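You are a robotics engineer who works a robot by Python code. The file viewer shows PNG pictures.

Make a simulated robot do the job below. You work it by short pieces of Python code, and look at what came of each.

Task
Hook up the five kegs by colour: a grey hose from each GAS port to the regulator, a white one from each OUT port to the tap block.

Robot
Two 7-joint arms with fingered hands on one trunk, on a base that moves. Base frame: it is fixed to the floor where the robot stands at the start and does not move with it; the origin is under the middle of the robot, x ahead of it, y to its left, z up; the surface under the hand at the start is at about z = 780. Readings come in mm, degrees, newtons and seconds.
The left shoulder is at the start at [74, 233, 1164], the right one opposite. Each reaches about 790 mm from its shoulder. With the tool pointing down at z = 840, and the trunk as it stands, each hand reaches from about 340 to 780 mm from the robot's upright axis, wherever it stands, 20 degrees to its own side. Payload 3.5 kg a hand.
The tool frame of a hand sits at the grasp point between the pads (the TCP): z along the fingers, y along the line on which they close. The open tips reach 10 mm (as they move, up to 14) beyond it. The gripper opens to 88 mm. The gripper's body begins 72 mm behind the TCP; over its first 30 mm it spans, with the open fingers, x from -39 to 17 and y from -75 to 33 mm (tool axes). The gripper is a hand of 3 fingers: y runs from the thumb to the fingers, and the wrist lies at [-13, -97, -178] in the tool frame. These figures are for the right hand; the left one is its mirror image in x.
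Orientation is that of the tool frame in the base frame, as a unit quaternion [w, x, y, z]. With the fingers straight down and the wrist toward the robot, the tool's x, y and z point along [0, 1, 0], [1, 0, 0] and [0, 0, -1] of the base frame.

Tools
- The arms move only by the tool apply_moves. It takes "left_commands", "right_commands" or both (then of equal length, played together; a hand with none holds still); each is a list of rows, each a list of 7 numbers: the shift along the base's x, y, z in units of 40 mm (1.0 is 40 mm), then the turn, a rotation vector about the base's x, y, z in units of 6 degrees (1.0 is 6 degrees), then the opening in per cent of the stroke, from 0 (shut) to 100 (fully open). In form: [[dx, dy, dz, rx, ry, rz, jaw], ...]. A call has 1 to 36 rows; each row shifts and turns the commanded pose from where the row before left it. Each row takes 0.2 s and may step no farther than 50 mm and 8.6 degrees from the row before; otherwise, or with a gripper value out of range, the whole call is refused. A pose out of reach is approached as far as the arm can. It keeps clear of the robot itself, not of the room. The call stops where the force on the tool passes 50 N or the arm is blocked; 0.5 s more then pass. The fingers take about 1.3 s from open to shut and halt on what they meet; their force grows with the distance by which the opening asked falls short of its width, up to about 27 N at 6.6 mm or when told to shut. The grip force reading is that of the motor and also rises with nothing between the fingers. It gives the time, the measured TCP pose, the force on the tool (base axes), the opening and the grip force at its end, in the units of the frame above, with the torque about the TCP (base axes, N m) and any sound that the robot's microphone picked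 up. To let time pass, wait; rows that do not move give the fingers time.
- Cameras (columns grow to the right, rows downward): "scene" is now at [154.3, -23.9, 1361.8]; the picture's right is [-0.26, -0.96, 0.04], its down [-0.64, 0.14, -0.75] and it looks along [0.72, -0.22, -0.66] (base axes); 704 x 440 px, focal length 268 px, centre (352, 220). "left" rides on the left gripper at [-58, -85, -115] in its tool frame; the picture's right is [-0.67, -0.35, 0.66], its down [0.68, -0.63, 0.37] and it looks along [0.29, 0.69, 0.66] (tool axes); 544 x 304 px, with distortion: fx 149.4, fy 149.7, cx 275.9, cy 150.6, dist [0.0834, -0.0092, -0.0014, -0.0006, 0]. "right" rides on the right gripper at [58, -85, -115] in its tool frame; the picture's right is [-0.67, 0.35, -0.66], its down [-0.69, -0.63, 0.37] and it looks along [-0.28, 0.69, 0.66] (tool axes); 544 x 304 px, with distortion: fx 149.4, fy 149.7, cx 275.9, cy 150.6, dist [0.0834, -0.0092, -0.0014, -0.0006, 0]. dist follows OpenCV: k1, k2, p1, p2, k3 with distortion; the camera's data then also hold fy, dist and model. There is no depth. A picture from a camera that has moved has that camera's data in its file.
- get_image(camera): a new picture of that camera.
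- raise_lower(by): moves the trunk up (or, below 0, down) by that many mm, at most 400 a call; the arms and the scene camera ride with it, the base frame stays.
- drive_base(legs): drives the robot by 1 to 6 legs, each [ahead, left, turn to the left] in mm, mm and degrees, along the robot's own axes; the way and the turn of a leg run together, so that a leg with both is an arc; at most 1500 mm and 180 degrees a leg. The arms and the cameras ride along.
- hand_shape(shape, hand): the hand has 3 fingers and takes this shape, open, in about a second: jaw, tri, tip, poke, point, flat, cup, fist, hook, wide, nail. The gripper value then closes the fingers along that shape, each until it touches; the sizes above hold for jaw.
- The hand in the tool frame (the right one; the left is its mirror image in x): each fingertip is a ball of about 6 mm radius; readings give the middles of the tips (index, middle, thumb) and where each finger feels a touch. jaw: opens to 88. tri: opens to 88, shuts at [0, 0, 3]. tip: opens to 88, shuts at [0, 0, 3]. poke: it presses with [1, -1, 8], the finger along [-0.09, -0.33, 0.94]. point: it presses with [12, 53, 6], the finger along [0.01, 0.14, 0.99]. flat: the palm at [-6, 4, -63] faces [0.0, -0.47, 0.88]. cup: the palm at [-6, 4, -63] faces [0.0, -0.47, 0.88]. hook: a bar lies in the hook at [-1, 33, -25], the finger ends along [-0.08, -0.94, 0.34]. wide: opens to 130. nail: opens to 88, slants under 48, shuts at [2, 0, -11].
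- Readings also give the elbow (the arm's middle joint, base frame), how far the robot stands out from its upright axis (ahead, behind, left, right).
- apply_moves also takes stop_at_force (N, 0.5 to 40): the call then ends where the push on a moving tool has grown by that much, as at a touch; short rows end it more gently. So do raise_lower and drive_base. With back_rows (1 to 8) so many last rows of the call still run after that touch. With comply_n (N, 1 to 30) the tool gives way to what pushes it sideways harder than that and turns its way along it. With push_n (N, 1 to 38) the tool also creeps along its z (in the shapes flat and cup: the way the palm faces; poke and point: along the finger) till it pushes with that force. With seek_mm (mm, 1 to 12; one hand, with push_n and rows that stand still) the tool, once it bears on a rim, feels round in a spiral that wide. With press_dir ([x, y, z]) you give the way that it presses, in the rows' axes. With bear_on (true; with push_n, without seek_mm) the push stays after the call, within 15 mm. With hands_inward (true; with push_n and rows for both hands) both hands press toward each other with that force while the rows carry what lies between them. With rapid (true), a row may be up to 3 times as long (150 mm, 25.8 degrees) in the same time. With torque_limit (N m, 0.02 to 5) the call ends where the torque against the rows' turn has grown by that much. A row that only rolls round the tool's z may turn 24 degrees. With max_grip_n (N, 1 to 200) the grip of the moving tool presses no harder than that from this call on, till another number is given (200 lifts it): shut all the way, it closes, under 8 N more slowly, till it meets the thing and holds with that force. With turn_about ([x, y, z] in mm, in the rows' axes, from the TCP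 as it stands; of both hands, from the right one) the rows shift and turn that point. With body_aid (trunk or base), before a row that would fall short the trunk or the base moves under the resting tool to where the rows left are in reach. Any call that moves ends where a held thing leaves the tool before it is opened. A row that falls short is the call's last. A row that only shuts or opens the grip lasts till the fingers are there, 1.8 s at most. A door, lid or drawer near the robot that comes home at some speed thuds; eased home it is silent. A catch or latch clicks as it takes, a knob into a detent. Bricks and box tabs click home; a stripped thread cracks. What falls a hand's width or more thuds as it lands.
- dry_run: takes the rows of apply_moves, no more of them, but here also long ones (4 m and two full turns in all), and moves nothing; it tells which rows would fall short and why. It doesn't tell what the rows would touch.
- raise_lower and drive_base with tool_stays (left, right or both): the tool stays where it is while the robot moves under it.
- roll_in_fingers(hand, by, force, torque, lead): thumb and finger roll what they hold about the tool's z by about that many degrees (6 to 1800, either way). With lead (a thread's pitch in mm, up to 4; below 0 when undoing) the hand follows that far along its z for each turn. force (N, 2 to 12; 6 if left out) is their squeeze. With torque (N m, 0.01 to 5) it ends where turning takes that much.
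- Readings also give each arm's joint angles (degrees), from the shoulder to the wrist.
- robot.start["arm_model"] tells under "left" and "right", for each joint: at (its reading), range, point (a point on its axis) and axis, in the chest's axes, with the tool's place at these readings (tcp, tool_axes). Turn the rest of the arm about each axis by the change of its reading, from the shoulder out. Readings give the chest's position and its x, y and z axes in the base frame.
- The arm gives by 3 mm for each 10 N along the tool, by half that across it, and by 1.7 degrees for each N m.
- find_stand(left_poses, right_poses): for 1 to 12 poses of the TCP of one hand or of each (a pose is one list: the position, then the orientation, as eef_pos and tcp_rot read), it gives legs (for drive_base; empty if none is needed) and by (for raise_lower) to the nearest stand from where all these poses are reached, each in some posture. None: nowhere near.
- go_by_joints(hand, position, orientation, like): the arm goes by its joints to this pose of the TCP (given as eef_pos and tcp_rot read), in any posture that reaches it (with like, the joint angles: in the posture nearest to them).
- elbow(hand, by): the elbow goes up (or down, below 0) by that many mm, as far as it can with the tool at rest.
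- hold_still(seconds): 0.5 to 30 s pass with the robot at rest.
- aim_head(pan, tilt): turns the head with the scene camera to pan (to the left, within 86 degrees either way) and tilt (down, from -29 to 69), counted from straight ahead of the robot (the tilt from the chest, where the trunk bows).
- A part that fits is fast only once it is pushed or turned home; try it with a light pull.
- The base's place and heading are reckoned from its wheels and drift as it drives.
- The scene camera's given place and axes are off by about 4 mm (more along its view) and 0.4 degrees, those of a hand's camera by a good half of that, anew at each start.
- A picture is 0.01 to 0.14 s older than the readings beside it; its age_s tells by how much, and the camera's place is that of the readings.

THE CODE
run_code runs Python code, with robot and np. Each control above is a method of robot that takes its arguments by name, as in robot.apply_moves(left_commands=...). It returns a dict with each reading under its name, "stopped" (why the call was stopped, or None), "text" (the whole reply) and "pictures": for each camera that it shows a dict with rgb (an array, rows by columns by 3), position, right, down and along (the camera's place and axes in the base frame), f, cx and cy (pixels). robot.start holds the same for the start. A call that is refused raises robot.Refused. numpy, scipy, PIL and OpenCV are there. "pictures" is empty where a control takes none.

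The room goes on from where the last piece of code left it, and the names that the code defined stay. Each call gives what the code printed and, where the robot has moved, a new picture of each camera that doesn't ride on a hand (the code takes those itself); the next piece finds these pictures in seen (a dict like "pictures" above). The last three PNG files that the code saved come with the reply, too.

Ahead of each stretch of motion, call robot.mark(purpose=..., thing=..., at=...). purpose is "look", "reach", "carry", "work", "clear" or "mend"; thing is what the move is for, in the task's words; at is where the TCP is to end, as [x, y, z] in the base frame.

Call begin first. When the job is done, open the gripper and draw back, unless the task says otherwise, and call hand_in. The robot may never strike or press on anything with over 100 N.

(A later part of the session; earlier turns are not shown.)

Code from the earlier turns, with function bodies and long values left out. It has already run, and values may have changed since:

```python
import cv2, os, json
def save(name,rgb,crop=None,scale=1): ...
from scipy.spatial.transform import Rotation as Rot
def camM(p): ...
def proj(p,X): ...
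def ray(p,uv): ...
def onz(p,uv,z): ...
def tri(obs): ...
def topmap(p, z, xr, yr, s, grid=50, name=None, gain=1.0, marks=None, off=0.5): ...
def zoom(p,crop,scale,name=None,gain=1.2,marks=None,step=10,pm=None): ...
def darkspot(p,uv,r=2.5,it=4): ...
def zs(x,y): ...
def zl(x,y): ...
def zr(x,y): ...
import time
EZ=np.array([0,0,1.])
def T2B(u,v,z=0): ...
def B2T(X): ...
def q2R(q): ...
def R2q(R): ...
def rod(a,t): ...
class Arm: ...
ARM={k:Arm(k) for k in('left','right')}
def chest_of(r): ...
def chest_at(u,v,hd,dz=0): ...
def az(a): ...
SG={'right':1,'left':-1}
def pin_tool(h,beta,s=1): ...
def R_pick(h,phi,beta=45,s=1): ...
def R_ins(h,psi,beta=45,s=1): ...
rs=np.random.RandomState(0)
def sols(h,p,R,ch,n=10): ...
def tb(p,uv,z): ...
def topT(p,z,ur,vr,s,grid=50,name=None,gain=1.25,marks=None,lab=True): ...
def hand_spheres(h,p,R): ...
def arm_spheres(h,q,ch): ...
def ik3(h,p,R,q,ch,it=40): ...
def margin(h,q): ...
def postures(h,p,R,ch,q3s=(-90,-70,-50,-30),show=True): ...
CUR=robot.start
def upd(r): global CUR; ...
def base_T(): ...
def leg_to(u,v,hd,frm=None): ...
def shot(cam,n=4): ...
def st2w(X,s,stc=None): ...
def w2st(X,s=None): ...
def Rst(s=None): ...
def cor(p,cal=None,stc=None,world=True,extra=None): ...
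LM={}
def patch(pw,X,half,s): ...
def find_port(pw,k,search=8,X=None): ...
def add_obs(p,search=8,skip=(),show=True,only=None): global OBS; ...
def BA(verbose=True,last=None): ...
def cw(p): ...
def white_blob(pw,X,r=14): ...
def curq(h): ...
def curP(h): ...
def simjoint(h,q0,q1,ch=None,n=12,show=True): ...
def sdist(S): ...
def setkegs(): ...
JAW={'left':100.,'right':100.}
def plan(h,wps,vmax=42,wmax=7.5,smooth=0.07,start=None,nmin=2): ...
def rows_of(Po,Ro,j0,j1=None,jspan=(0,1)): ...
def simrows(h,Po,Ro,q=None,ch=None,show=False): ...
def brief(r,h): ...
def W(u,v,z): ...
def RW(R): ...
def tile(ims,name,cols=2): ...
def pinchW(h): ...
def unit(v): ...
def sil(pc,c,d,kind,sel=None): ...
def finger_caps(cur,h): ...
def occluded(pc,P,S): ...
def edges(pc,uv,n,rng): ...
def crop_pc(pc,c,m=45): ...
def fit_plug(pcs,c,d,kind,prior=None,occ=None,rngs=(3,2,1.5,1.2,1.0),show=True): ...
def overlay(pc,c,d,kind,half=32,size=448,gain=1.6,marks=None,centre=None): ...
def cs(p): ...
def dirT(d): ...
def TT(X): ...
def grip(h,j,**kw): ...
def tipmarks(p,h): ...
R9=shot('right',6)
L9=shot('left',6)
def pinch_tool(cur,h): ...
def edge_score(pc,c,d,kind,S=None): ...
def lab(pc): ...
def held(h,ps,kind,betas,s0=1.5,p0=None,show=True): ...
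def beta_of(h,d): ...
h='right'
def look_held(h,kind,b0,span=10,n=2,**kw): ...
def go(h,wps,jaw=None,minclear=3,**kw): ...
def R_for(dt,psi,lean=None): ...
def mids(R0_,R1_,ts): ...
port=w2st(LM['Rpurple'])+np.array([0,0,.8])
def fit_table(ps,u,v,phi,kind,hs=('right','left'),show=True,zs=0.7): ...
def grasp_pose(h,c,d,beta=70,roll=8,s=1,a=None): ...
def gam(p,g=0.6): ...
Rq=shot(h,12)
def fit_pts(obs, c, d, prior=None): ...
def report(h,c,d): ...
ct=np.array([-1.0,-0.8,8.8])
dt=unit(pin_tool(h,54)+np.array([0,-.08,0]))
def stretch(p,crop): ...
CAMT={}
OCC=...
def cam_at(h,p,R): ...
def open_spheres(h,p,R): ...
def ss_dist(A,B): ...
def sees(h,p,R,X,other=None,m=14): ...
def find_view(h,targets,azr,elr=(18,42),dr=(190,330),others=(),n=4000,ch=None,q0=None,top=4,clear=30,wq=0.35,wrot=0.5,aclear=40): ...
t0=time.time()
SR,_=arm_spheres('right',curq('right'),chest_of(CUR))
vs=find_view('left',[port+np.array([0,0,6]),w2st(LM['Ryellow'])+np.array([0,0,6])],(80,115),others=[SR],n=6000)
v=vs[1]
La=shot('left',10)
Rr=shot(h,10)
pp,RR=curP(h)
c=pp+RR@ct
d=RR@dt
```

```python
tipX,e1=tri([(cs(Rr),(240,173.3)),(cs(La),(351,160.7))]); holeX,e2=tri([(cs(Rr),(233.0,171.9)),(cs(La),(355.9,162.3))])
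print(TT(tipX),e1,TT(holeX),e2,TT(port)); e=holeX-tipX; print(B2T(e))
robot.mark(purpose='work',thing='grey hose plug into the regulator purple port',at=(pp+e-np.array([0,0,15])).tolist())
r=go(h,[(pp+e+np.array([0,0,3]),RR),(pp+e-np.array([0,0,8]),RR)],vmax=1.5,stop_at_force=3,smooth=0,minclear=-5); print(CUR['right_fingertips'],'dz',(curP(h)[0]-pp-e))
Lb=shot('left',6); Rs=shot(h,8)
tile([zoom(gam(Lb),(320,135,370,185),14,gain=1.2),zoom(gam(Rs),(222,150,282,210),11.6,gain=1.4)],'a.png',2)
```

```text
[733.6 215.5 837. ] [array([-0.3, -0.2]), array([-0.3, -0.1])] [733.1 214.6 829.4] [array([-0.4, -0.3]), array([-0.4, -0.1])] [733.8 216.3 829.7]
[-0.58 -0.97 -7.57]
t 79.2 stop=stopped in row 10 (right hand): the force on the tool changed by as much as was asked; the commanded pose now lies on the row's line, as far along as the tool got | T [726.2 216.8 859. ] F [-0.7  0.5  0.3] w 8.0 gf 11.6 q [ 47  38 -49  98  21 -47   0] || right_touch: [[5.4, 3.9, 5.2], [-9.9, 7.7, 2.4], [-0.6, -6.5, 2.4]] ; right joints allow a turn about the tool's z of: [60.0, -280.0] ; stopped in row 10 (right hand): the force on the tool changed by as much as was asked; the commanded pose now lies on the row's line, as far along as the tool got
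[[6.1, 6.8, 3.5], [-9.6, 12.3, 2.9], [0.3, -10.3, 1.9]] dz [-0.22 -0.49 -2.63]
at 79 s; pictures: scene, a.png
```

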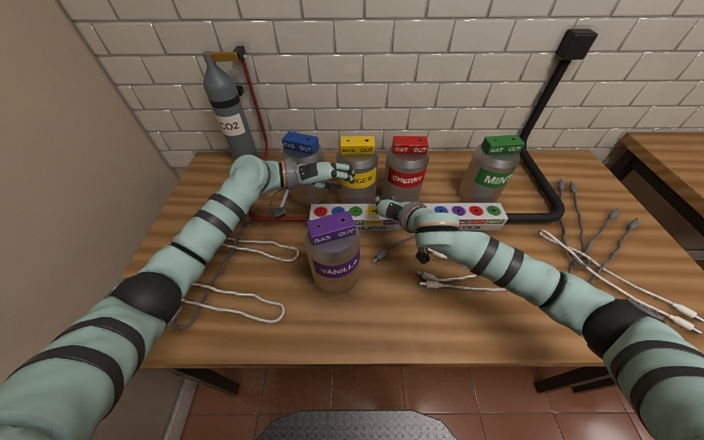

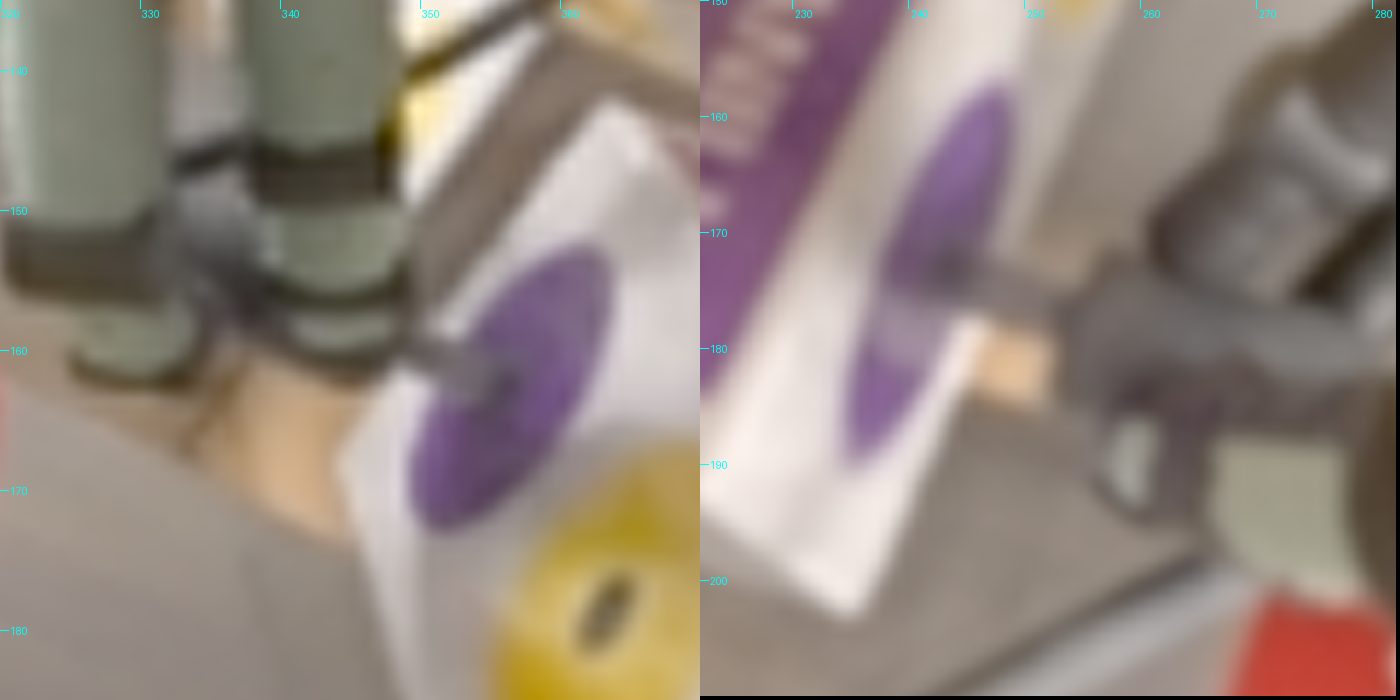

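```python
pb,_=curP(h)
r=go(h,[(pb-np.array([0,0,13.5]),RR)],vmax=1.6,stop_at_force=8,smooth=0,minclear=-8); print(CUR['right_fingertips'],'dz',(curP(h)[0]-pp-e))
Lb=shot('left',6); Rs=shot(h,8)
tile([zoom(gam(Lb),(320,135,370,185),14,gain=1.2),zoom(gam(Rs),(222,150,282,210),11.6,gain=1.4)],'a.png',2)
```

```text
t 82.0 stop=stopped in row 11 (right hand): the force on the tool changed by as much as was asked; the commanded pose now lies on the row's line, as far along as the tool got | T [725.6 218.5 850.6] F [-0.6  1.4  2.4] w 7.8 gf 11.7 q [ 46  37 -49  97  19 -46   0] || right_touch: [[4.9, 4.5, 4.4], [-10.3, 7.8, 2.0], [-1.7, -6.8, 2.8]] ; right joints allow a turn about the tool's z of: [60.0, -280.0] ; stopped in row 11 (right hand): the force on the tool changed by as much as was asked; the commanded pose now lies on the row's line, as far along as the tool got
[[6.7, 6.7, 2.8], [-9.6, 12.3, 2.9], [-2.0, -10.9, 2.2]] dz [ -0.22   1.41 -11.03]
at 82 s; pictures: scene, a.png
```

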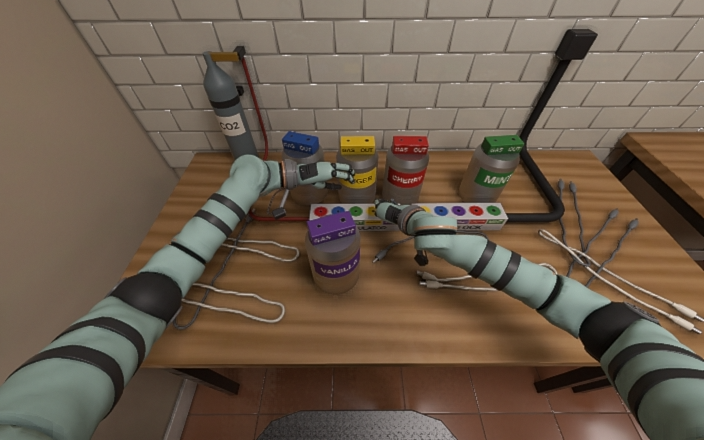

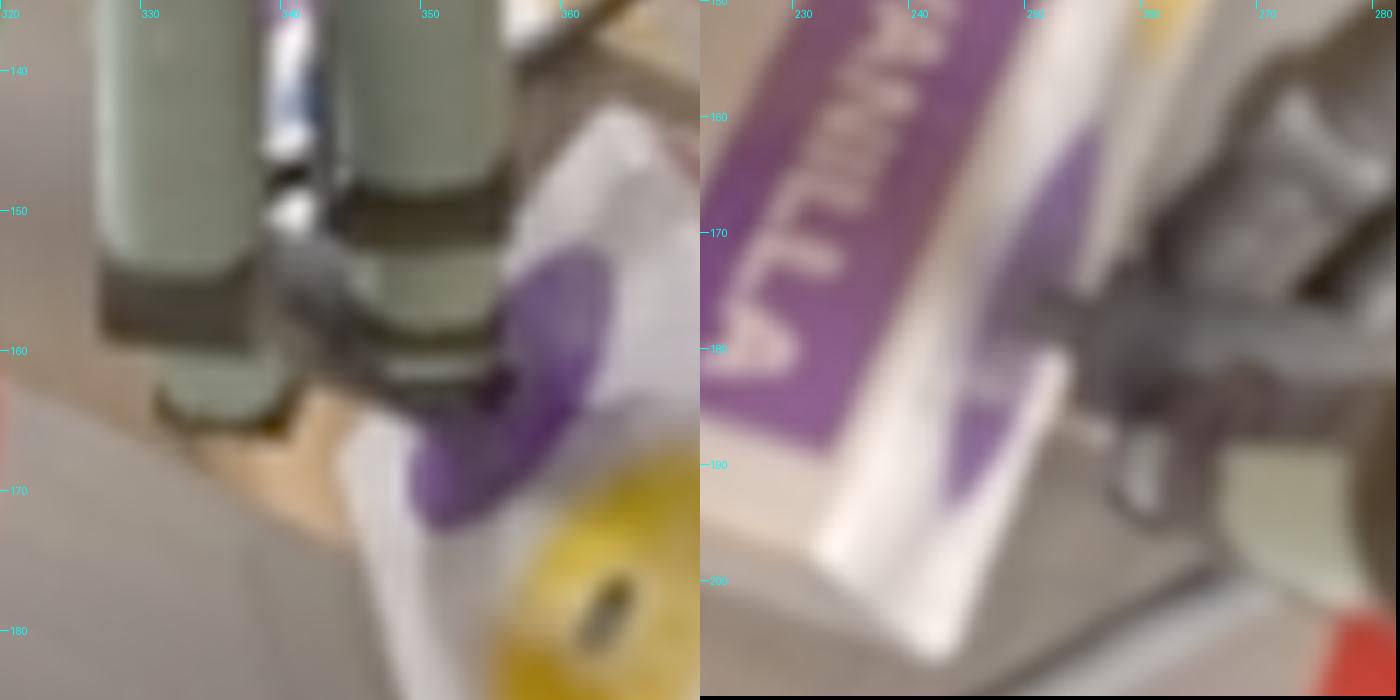

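```python
pb,_=curP(h)
r=go(h,[(pb-np.array([0,0,9]),RR)],vmax=1.5,stop_at_force=18,max_grip_n=18,smooth=0,minclear=-12); print(CUR['right_fingertips'],'dz',(curP(h)[0]-pp-e))
Lb=shot('left',6); Rs=shot(h,8)
tile([zoom(gam(Lb),(320,135,370,185),14,gain=1.2),zoom(gam(Rs),(222,150,282,210),11.6,gain=1.4)],'a.png',2)
```

```text
t 83.7 stop=None | T [723.7 218.1 846.5] F [-6.7  1.4 12.6] w 5.3 gf 18.2 q [ 45  37 -49  96  18 -45   0] || right_touch: [[5.7, 5.3, 9.0], [-10.7, 9.9, 3.0], [-4.1, -5.6, 3.3]] ; right joints allow a turn about the tool's z of: [50.0, -280.0]
[[7.9, 4.4, 1.7], [-10.7, 12.9, 4.2], [-3.6, -9.0, 2.0]] dz [ -2.12   1.61 -15.13]
at 84 s; pictures: scene, a.png
```

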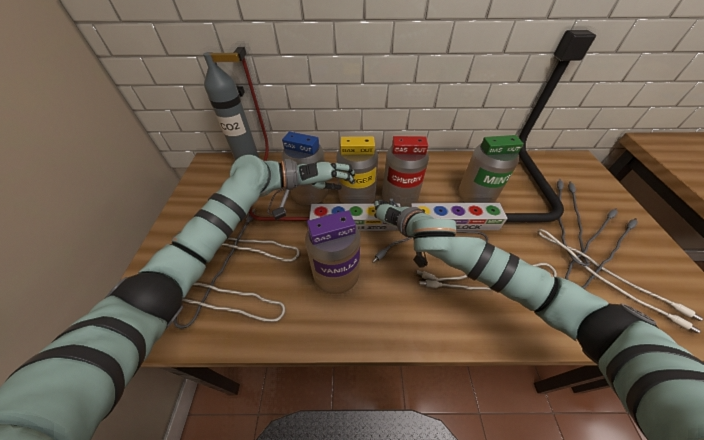

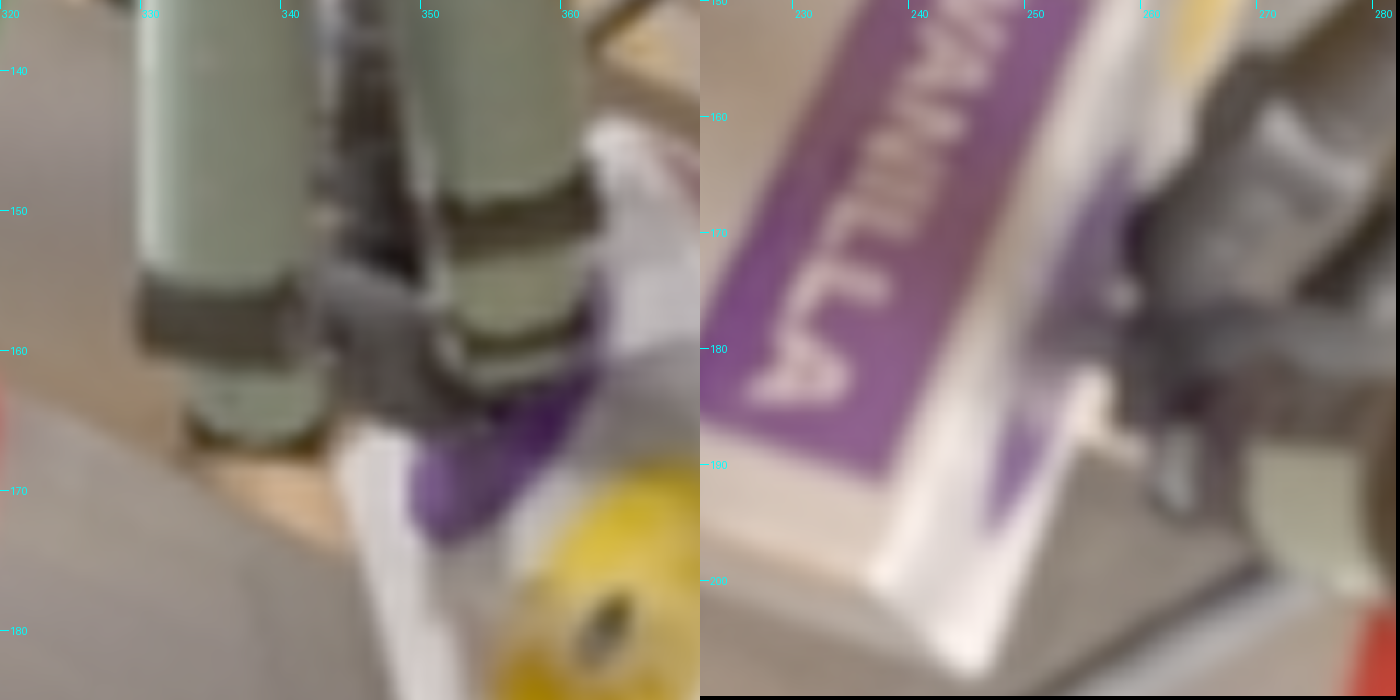

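```python
pb,_=curP(h)
robot.mark(purpose='mend',thing='grey hose plug in the regulator purple port',at=pb.tolist())
rows=[[0,0,1.5/40,0,0,0,12],[0,0,2/40,0,0,0,28],[0,0,0,0,0,0,30]]
r=upd(robot.apply_moves(right_commands=rows,max_grip_n=12)); JAW[h]=30; brief(r,h); print(CUR['right_fingertips'])
Lb=shot('left',8); Rs=shot(h,10); Ss=shot('scene',4)
c=port+np.array([0,0,16]); d=-EZ
tile([overlay(cs(gam(Lb)),c,d,'g',size=700,gain=1.2,half=36,marks=[port]),overlay(cs(gam(Rs)),c,d,'g',size=700,gain=1.4,half=30,marks=[port])],'a.png',2)
```

```text
t 85.4 stop=None | T [727.2 217.2 843.9] F [0.5 0.2 0.7] w 32.0 gf 0.0 q [ 45  37 -49  96  18 -45   0] || right joints allow a turn about the tool's z of: [50.0, -280.0]
[[4.8, 21.2, 3.7], [-9.2, 20.5, 3.2], [2.4, -24.2, 1.4]]
at 85 s; pictures: scene, a.png
```

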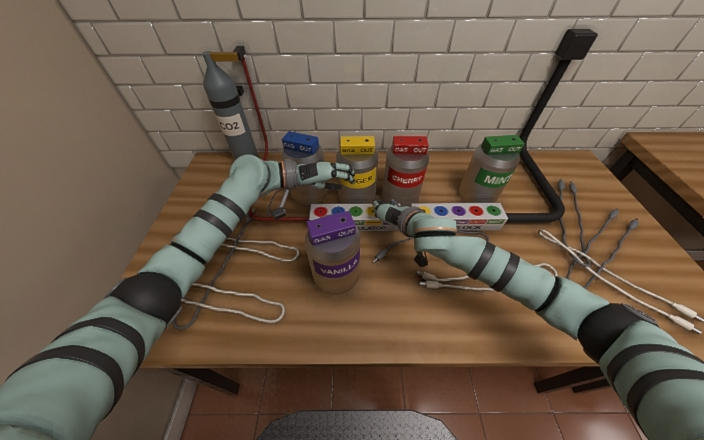

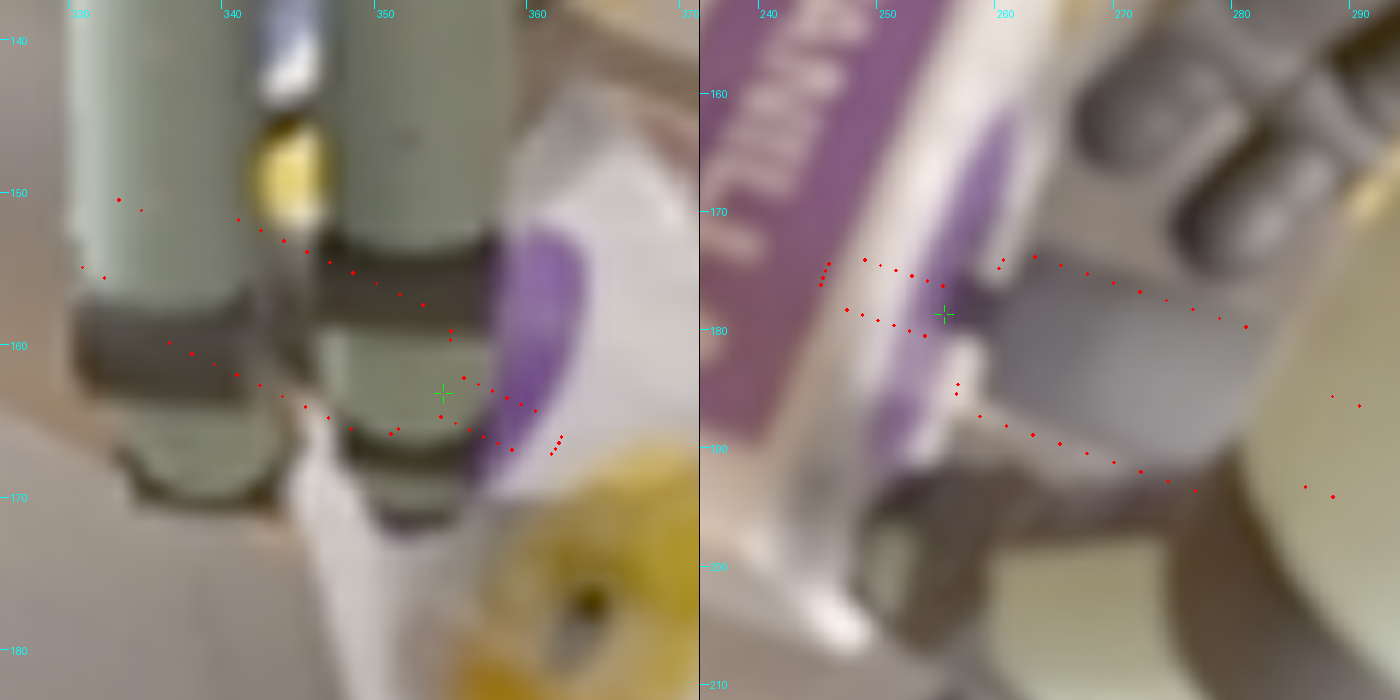

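```python
c,d=fit_plug([cs(gam(Rs))],port+np.array([0,0,16.5]),-EZ,'g',occ=[finger_caps(Rs['cur'],h)],prior=lambda c,d:np.r_[(c-port)[:2]/.8,d[:2]/.03],rngs=(1.5,1.2,1)); print(TT(c),B2T(d))
def seat_pose(h,c,psi,beta=72,a=2.5,n=0.5):
    dt=pin_tool(h,beta); b=np.radians(beta); nt=np.array([-SG[h]*np.cos(b),0,np.sin(b)]); R=R_for(dt,psi); return c-R@(a*dt+n*nt+np.array([0,-.8,0])),R
ps_,Rs_=seat_pose(h,np.r_[port[:2],c[2]],-15)
robot.mark(purpose='work',thing='grey hose plug into the regulator purple port',at=(ps_-np.array([0,0,4])).tolist())
go(h,[(ps_,Rs_)],wmax=5,minclear=-5); print('off',B2T(curP(h)[0]-ps_))
grip(h,0,max_grip_n=14); print(CUR['right_fingertips'])
pb,Rb_=curP(h)
r=upd(robot.apply_moves(right_commands=[[0,0,-1.2/40,0,0,0,0]]*8,stop_at_force=16)); brief(r,h); print('moved',B2T(curP(h)[0]-pb),CUR['right_fingertips'])
Lb=shot('left',8); Rs=shot(h,10)
c=port+np.array([0,0,12]); d=-EZ
tile([overlay(cs(gam(Lb)),c,d,'g',size=700,gain=1.2,half=36,marks=[port]),overlay(cs(gam(Rs)),c,d,'g',size=700,gain=1.4,half=30,marks=[port])],'a.png',2)
```

```text
fit [(24, 0.33)] sd [0.8 0.4 0.3 1.6 1.5]
[733.5 217.2 847. ] [-0.01  0.   -1.  ]
t 87.2 stop=None | T [731.9 217.  849.4] F [ 0.7 -0.3 -0.6] w 25.7 gf 0.0 q [ 40  33 -48  94  -6 -39  -4] || right joints allow a turn about the tool's z of: [30.0, -280.0]
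off [-1.6  -0.28 -0.06]
t 88.5 stop=None | T [732.4 217.2 849.4] F [ 1.5 -0.2  0.4] w 10.9 gf 13.4 q [ 40  33 -48  94  -6 -39  -4] || left_mean force: [0.16, -0.18, -0.09] ; right_mean force: [0.22, 0.17, 0.03] ; right_touch: [[5.7, 4.7, 1.7], [-9.5, 2.5, 0.1], [0.9, -10.8, -0.5]] ; right joints allow a turn about the tool's z of: [30.0, -280.0]
[[4.9, 8.7, 3.1], [-9.9, 6.7, 4.1], [0.2, -15.0, 2.2]]
t 90.5 stop=None | T [734.9 217.7 842.8] F [ 5.1 -1.4 10.1] w 6.3 gf 14.1 q [ 40  32 -48  93  -8 -37  -4] || right_touch: [[4.2, 3.6, 1.8], [-8.1, 4.3, 0.6], [-2.1, -9.0, -2.5]] ; right joints allow a turn about the tool's z of: [30.0, -280.0]
moved [ 2.48  0.49 -6.6 ] [[3.1, 6.8, 3.5], [-9.6, 4.3, 2.4], [-3.4, -11.3, 1.6]]
at 91 s; pictures: scene, a.png
```

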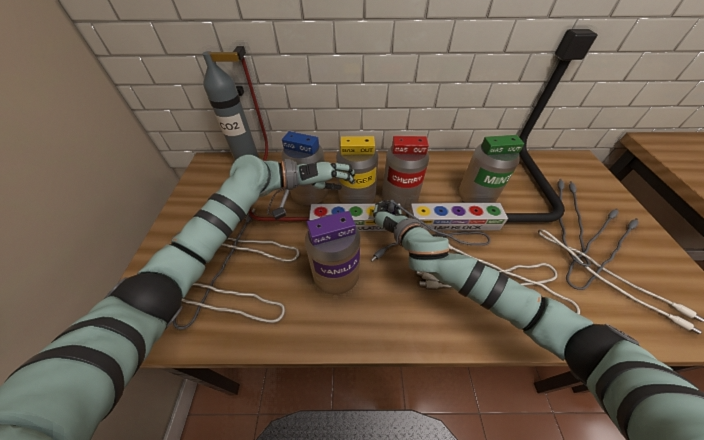

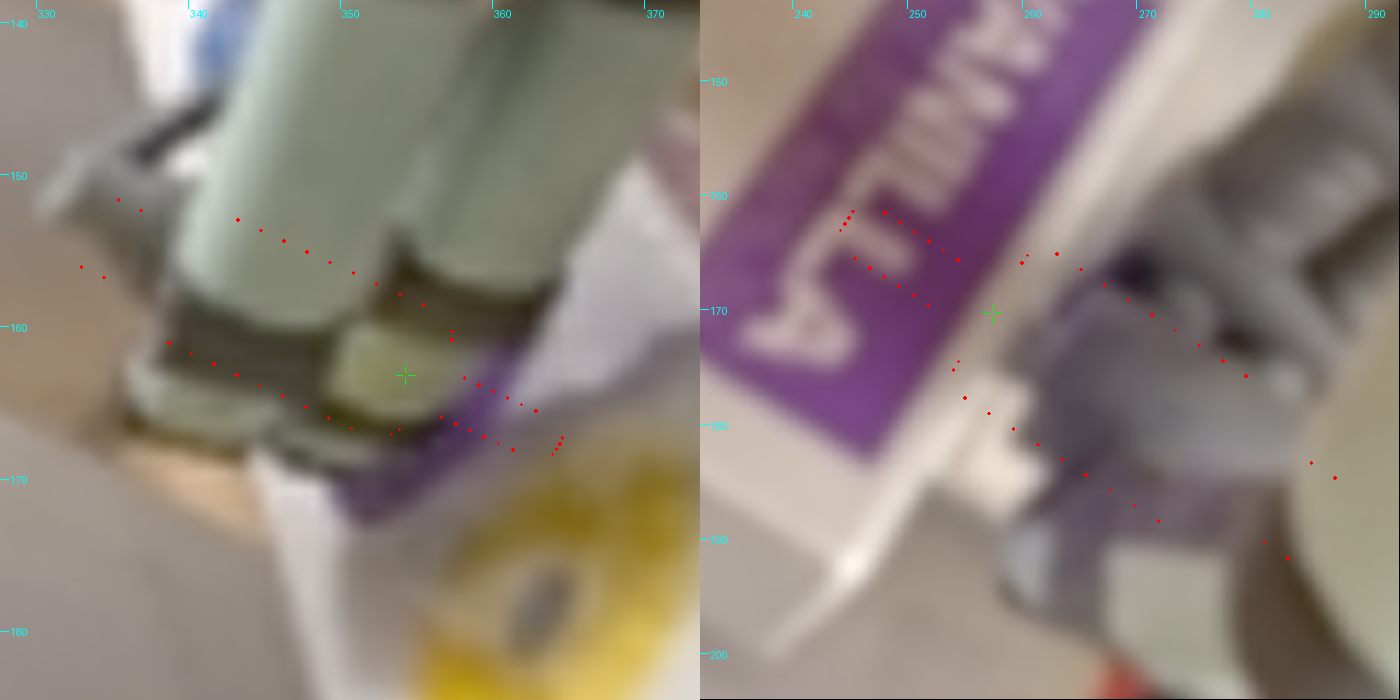

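```python
pb,Rb_=curP(h); ims=[]
robot.mark(purpose='work',thing='grey hose plug in the regulator purple port',at=(pb+np.array([0,0,5])).tolist())
for k in range(3):
    r=upd(robot.apply_moves(right_commands=[[0,0,1.4/40,0,0,0,0]]*2+[[0]*7]*2)); brief(r,h); print('moved',B2T(curP(h)[0]-pb),CUR['right_fingertips'])
    Lb=shot('left',4); Rs=shot(h,6)
    ims+=[overlay(cs(gam(Lb)),c,d,'g',size=460,gain=1.2,half=36,marks=[port]),overlay(cs(gam(Rs)),c,d,'g',size=460,gain=1.4,half=30,marks=[port])]
    if r['right_mean force'][2]<-3: break
tile(ims[::2]+ims[1::2],'a.png',len(ims)//2)
```

```text
t 91.4 stop=None | T [734.9 217.2 843.1] F [5.6 0.  5. ] w 6.3 gf 14.0 q [ 40  33 -48  93  -8 -38  -4] || left_mean force: [0.17, 0.18, 0.49] ; right_mean force: [4.69, -1.46, 6.27] ; right_touch: [[3.3, 5.5, 2.3], [-7.6, 3.5, -0.1], [-1.3, -9.4, -2.5]] ; right joints allow a turn about the tool's z of: [30.0, -280.0]
moved [ 0.08 -0.5   0.3 ] [[3.1, 6.8, 3.5], [-7.6, 5.1, 3.5], [-3.0, -11.3, 0.7]]
t 92.3 stop=None | T [734.9 217.5 844.3] F [ 3.9 -0.5  0.4] w 6.4 gf 14.0 q [ 40  33 -48  94  -7 -38  -4] || left_mean force: [0.23, -0.09, 0.02] ; right_mean force: [4.25, -1.77, 1.12] ; right_touch: [[3.3, 5.6, 1.7], [-7.3, 2.8, -1.2], [-1.1, -9.4, -1.9]] ; right joints allow a turn about the tool's z of: [30.0, -280.0]
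moved [ 0.07 -0.19  1.5 ] [[3.1, 6.8, 3.5], [-7.6, 5.1, 3.5], [-1.7, -11.1, 0.4]]
t 93.2 stop=None | T [735.5 217.7 845.6] F [ 5.8 -0.4 -0.2] w 6.4 gf 14.4 q [ 40  33 -48  94  -6 -38  -4] || left_mean force: [-0.39, 0.5, 0.16] ; right_mean force: [4.59, -2.11, 0.1] ; right_touch: [[3.1, 4.9, 2.1], [-7.4, 4.5, -0.9], [-1.4, -7.4, -1.3]] ; right joints allow a turn about the tool's z of: [30.0, -280.0]
moved [0.63 0.02 2.8 ] [[2.9, 7.8, 3.1], [-7.6, 5.1, 3.5], [-0.8, -10.8, 0.7]]
at 93 s; pictures: scene, a.png
```

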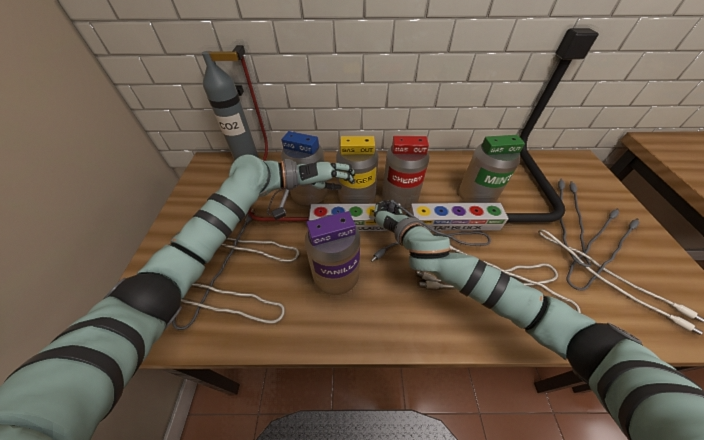

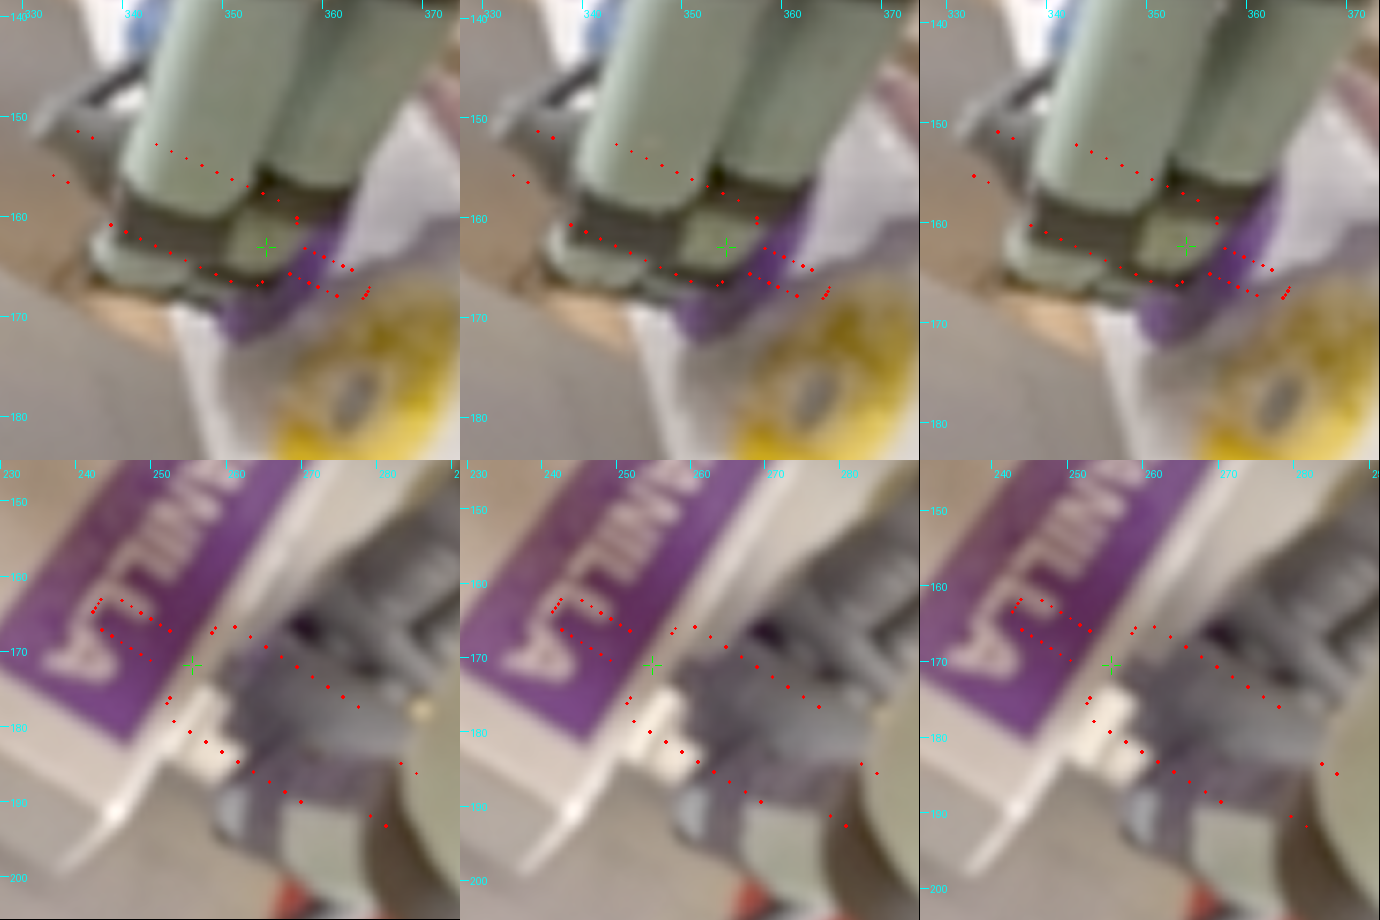

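```python
ims=[]
for k in range(2):
    r=upd(robot.apply_moves(right_commands=[[0,0,1.3/40,0,0,0,0]]*2+[[0]*7]*2)); brief(r,h); print('moved',B2T(curP(h)[0]-pb),CUR['right_fingertips'])
    Lb=shot('left',4); Rs=shot(h,6)
    ims+=[overlay(cs(gam(Lb)),c,d,'g',size=460,gain=1.2,half=36,marks=[port]),overlay(cs(gam(Rs)),c,d,'g',size=460,gain=1.4,half=30,marks=[port])]
    if r['right_mean force'][2]<-3: break
tile(ims[::2]+ims[1::2],'a.png',len(ims)//2)
```

```text
t 94.1 stop=None | T [735.1 216.2 847.5] F [ 5.5 -1.4 -2.1] w 6.4 gf 13.8 q [ 40  33 -48  94  -6 -39  -4] || left_mean force: [0.15, 0.18, -0.36] ; right_mean force: [4.09, -2.25, -1.61] ; right_touch: [[3.2, 5.1, 2.2], [-6.9, 3.5, -0.3], [0.2, -8.2, -1.3]] ; right joints allow a turn about the tool's z of: [30.0, -280.0]
moved [ 0.24 -1.51  4.7 ] [[2.9, 7.8, 3.1], [-7.6, 5.1, 3.5], [0.2, -11.5, 1.1]]
t 95.0 stop=None | T [736.1 214.9 849.1] F [ 6.5 -0.6 -1.8] w 6.3 gf 13.9 q [ 41  34 -48  94  -5 -39  -4] || left_mean force: [0.23, 0.36, -0.04] ; right_mean force: [4.82, -2.35, -2.84] ; right_touch: [[3.4, 4.6, 1.8], [-7.2, 5.2, -2.7], [2.4, -6.9, -1.4]] ; right joints allow a turn about the tool's z of: [30.0, -290.0]
moved [ 1.26 -2.84  6.3 ] [[2.9, 7.8, 3.1], [-8.6, 3.6, 3.1], [1.7, -9.6, 0.1]]
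at 95 s; pictures: scene, a.png
```

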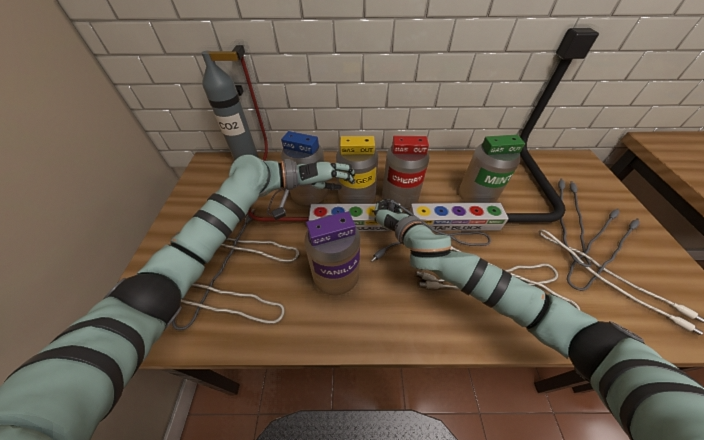

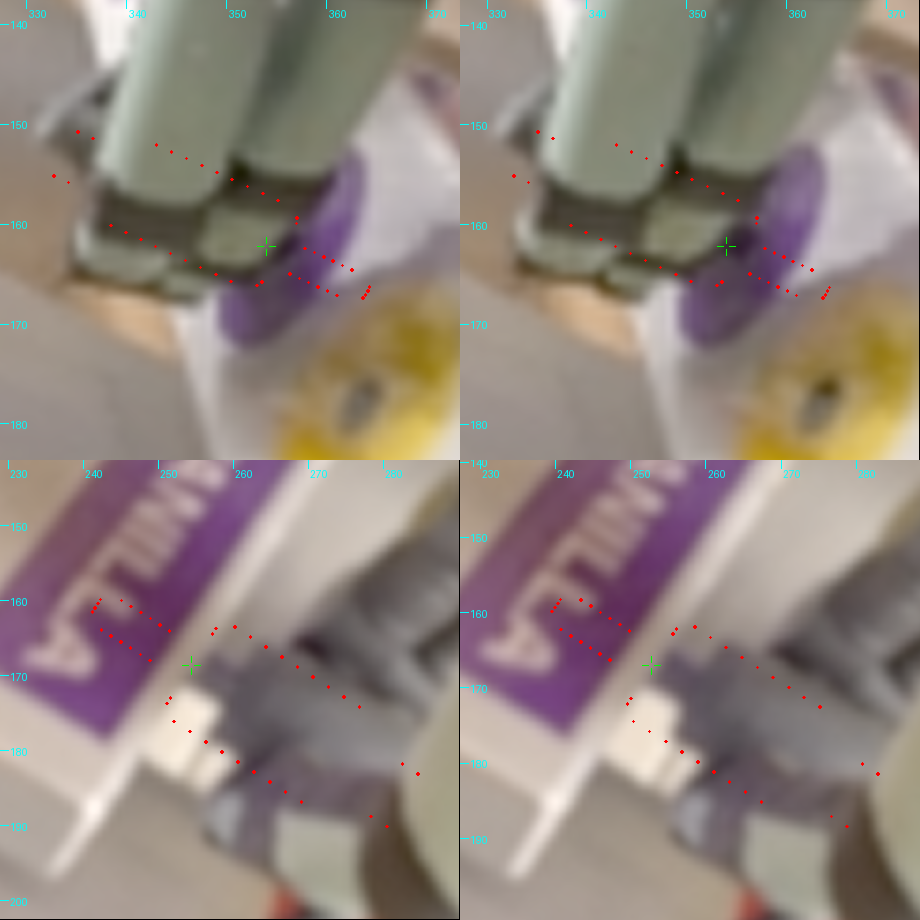

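```python
def neck_pose(h,top,psi,beta=65):
    # index and thumb level, their middle on the plug's axis at 'top'
    dt=pin_tool(h,beta); ti=np.array([5*SG[h],9,3.]); tt=np.array([0,-10,2.]); e=unit(ti-tt); dt=unit(dt-e*(dt@e)); R=R_for(dt,psi)
    return top-R@((ti+tt)/2-0.5*np.array([0,0,1.])),R
grip(h,26)
top=port+np.array([0,0,17.5+21.5]); pn,Rn_=neck_pose(h,top,-15)
robot.mark(purpose='work',thing='grey hose plug into the regulator purple port',at=(pn-np.array([0,0,8])).tolist())
go(h,[(pn,Rn_)],wmax=5,minclear=-5); print('off',B2T(curP(h)[0]-pn))
grip(h,0,max_grip_n=14); print(CUR['right_fingertips'])
Lb=shot('left',6); Rs=shot(h,8)
c=port+np.array([0,0,17.5])
tile([overlay(cs(gam(Lb)),c,d,'g',size=600,gain=1.2,half=40,marks=[port],centre=c),overlay(cs(gam(Rs)),c,d,'g',size=600,gain=1.4,half=36,marks=[port],centre=c)],'a.png',2)
```

```text
t 97.5 stop=None | T [737.7 215.3 848.3] F [ 0.5 -0.7  0.4] w 25.1 gf 0.1 q [ 41  33 -48  94  -6 -38  -4] || left_mean force: [0.06, 0.14, 0.02] ; right_mean force: [0.7, -0.14, -0.05] ; right joints allow a turn about the tool's z of: [30.0, -280.0]
t 99.2 stop=None | T [729.2 218.2 875.7] F [ 0.5  0.1 -3.3] w 21.9 gf 0.1 q [ 36  29 -39  98  -5 -40   4] || right joints allow a turn about the tool's z of: [30.0, -300.0]
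off [-3.8   1.88  3.85]
t 100.6 stop=None | T [729.4 217.7 876.6] F [-1.2 -2.   0. ] w 0.2 gf 5.3 q [ 36  29 -39  99  -5 -40   4] || left_mean force: [-0.16, -0.15, -0.39] ; right_mean force: [-0.25, -0.65, -1.26] ; right_touch: [[5.4, 4.1, 7.1], -, [2.7, -4.3, 7.5]] ; right joints allow a turn about the tool's z of: [30.0, -300.0]
[[5.0, 8.1, 4.5], [-9.2, 3.4, 4.0], [0.8, -8.5, 4.2]]
at 101 s; pictures: scene, a.png
```

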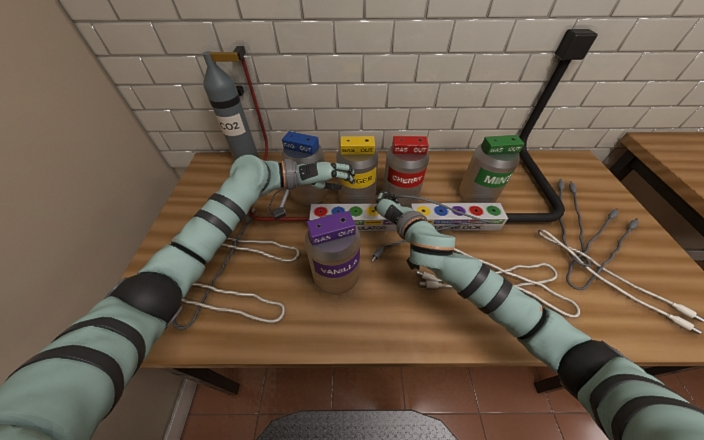

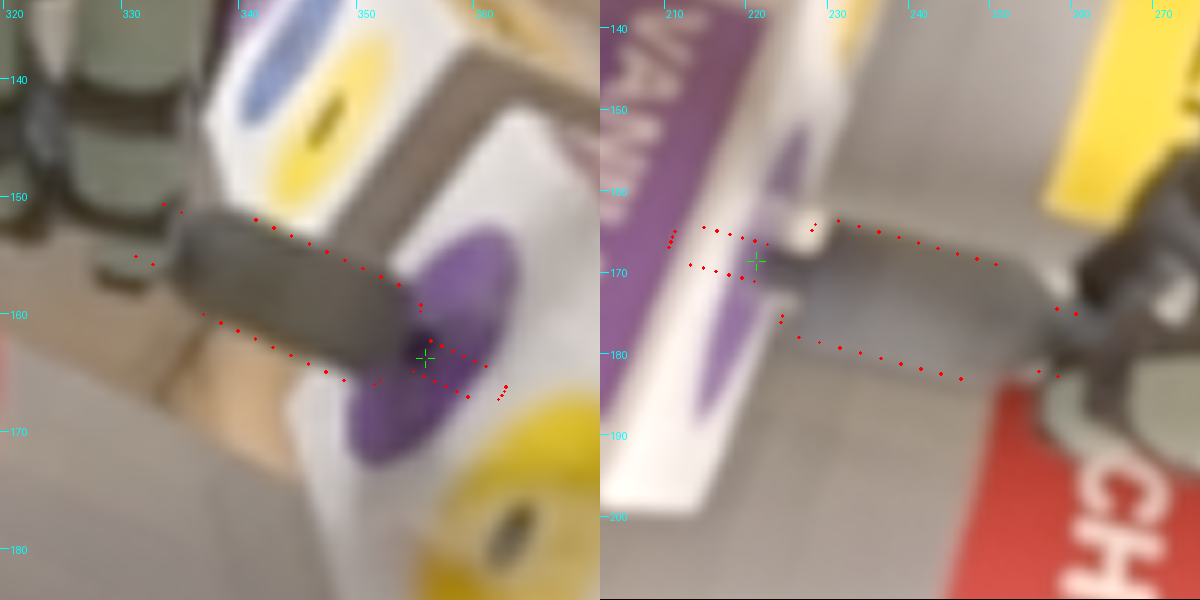

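```python
c,d=fit_plug([cs(gam(Rs)),cs(gam(Lb))],port+np.array([0,0,19]),-EZ,'g',occ=[finger_caps(Rs['cur'],h)]*2,rngs=(1.5,1.2,1)); print(TT(c),B2T(d),pinchW(h))
pp,RR=curP(h); top=c-23*d; e=top-(pp+RR@pinch_tool(CUR,h)); print(B2T(e))
Po,Ro=plan(h,[(pp+e,RR)],vmax=3); rows=[[0]*6+[14]]+rows_of(Po,Ro,14)
r=upd(robot.apply_moves(right_commands=rows)); brief(r,h); print(pinchW(h))
grip(h,0,max_grip_n=14); print(CUR['right_fingertips'],pinchW(h))
pb,Rb_=curP(h)
r=upd(robot.apply_moves(right_commands=[[0,0,-1.5/40,0,0,0,0]]*12,stop_at_force=24)); brief(r,h); print('moved',B2T(curP(h)[0]-pb),CUR['right_fingertips'])
Lb=shot('left',6); Rs=shot(h,8)
c=port+np.array([0,0,12]); d=-EZ
tile([overlay(cs(gam(Lb)),c,d,'g',size=600,gain=1.2,half=40,marks=[port],centre=c),overlay(cs(gam(Rs)),c,d,'g',size=600,gain=1.4,half=36,marks=[port],centre=c)],'a.png',2)
```

```text
fit [(30, 0.47), (34, 0.36)] sd [0.3 0.3 0.3 1.8 1.7]
[733.1 216.8 848.9] [-0.02 -0.05 -1.  ] [732.23 217.59 872.19]
[ 1.35  0.39 -0.37]
t 102.7 stop=None | T [729.5 219.1 875.3] F [ 0.1 -0.5 -1.9] w 14.3 gf 0.0 q [ 36  29 -39  98  -5 -40   4] || right joints allow a turn about the tool's z of: [30.0, -300.0]
[730.76 218.51 872.4 ]
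t 103.9 stop=None | T [729.6 219.3 875.4] F [-0.  -2.   0.2] w 0.0 gf 10.1 q [ 36  29 -39  98  -5 -40   4] || left_mean force: [-0.05, -0.07, -0.24] ; right_mean force: [-0.75, -0.92, -0.59] ; right_touch: [[4.9, 3.4, 4.6], -, -] ; right joints allow a turn about the tool's z of: [30.0, -300.0]
[[5.4, 8.1, 3.4], [-9.5, 1.0, 3.9], [0.2, -10.4, 2.8]] [730.99 218.55 871.37]
t 106.8 stop=None | T [728.2 220.3 867.8] F [-4.  -2.  21.7] w 0.0 gf 5.6 q [ 35  28 -39  96  -9 -37   4] || right_touch: [[4.7, 4.4, 5.5], [-6.1, 1.1, 6.6], [-1.3, -4.7, 5.1]] ; right joints allow a turn about the tool's z of: [30.0, -300.0]
moved [-1.33  1.   -7.6 ] [[4.8, 7.3, 4.9], [-8.7, 1.6, 2.9], [-3.4, -8.1, 3.2]]
at 109 s; pictures: scene, a.png
```

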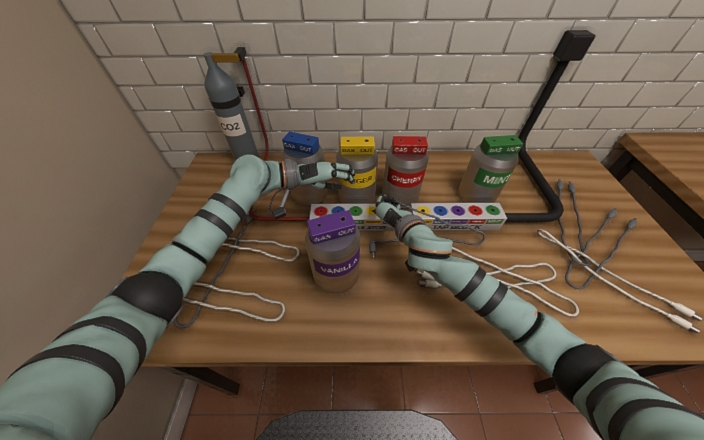

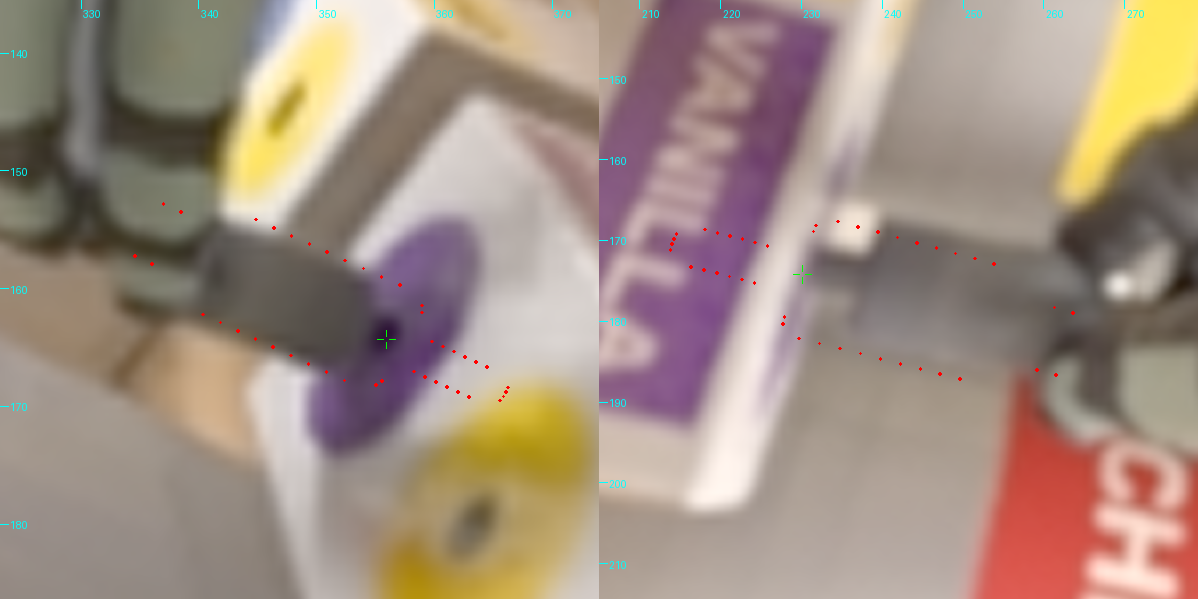

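```python
def meanF(r,h): return np.array(r.get(h+'_mean force',r[h+'_force']),float)
r=upd(robot.hold_still(seconds=0.5)); F=meanF(r,h); pb,_=curP(h); print(B2T(F))
for k in range(5):
    s=np.r_[np.clip(F[:2]*0.45,-2,2),0]
    r=upd(robot.apply_moves(right_commands=[list(s/40)+[0,0,0,0]]+[[0]*7]*2)); F=meanF(r,h); brief(r,h); print('   F',B2T(F),'moved',B2T(curP(h)[0]-pb),r['right_ft_torque'])
    if np.hypot(*F[:2])<0.6 or F[2]<8: break
Lb=shot('left',6); Rs=shot(h,8)
tile([overlay(cs(gam(Lb)),c,d,'g',size=600,gain=1.2,half=40,marks=[port],centre=c),overlay(cs(gam(Rs)),c,d,'g',size=600,gain=1.4,half=36,marks=[port],centre=c)],'a.png',2)
```

```text
[-5.44 -3.2  20.75]
t 109.7 stop=None | T [725.7 220.4 866.5] F [-2.4 -1.3 21.4] w 0.0 gf 4.9 q [ 34  28 -39  96  -9 -37   4] || left_mean force: [-0.41, -0.17, -0.05] ; right_mean force: [-2.95, -0.27, 21.64] ; right_touch: [[5.1, 6.4, 6.1], [-5.7, 2.2, 7.2], [-1.5, -3.1, 5.0]] ; right joints allow a turn about the tool's z of: [30.0, -300.0]
   F [-2.68 -1.27 21.64] moved [-2.57  0.33 -0.9 ] [-0.05, -0.16, 0.03]
t 110.4 stop=None | T [725.5 219.7 866.7] F [-0.8 -0.6 19.5] w 0.0 gf 5.2 q [ 34  28 -39  97  -9 -37   4] || left_mean force: [-0.12, -0.05, -0.42] ; right_mean force: [-1.65, -0.35, 19.34] ; right_touch: [[5.3, 5.8, 5.7], [-5.5, 1.9, 6.3], [-1.1, -3.9, 5.3]] ; right joints allow a turn about the tool's z of: [30.0, -300.0]
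   F [-1.43 -0.9  19.34] moved [-2.83 -0.4  -0.7 ] [0.04, -0.14, -0.02]
t 111.1 stop=None | T [725.5 218.6 867. ] F [-1.3 -1.  17.5] w 0.0 gf 4.5 q [ 34  28 -39  97  -9 -37   4] || left_mean force: [0.44, -0.19, -0.3] ; right_mean force: [-0.93, -0.78, 18.77] ; right_touch: [[5.2, 6.1, 6.0], [-5.2, 1.9, 7.7], [-0.9, -3.3, 5.0]] ; right joints allow a turn about the tool's z of: [30.0, -300.0]
   F [-0.6  -1.05 18.77] moved [-2.87 -1.48 -0.4 ] [-0.04, -0.15, -0.03]
t 111.8 stop=None | T [725.2 218.2 866.6] F [-0.7 -0.1 17.1] w 0.0 gf 5.1 q [ 34  28 -39  97  -9 -37   4] || left_mean force: [0.12, -0.13, -0.12] ; right_mean force: [-0.94, -0.04, 17.16] ; right_touch: [[5.9, 5.9, 5.9], [-5.9, 2.4, 6.3], [-1.0, -4.0, 4.9]] ; right joints allow a turn about the tool's z of: [30.0, -300.0]
   F [-0.87 -0.36 17.16] moved [-3.14 -1.9  -0.8 ] [0.01, -0.12, 0.0]
t 112.5 stop=None | T [725.6 217.  862.3] F [-0.5 -0.5 11.8] w 0.0 gf 4.7 q [ 34  28 -39  97  -9 -37   4] || left_mean force: [0.48, 0.24, 0.01] ; right_mean force: [-0.81, 0.81, 11.71] ; right_touch: [[4.7, 5.9, 7.3], -, [0.5, -4.1, 6.4]] ; right joints allow a turn about the tool's z of: [30.0, -300.0] ; heard: snap
   F [-1.04  0.48 11.71] moved [-2.69 -3.12 -5.1 ] [0.0, -0.06, 0.04]
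at 113 s; pictures: scene, a.png
```

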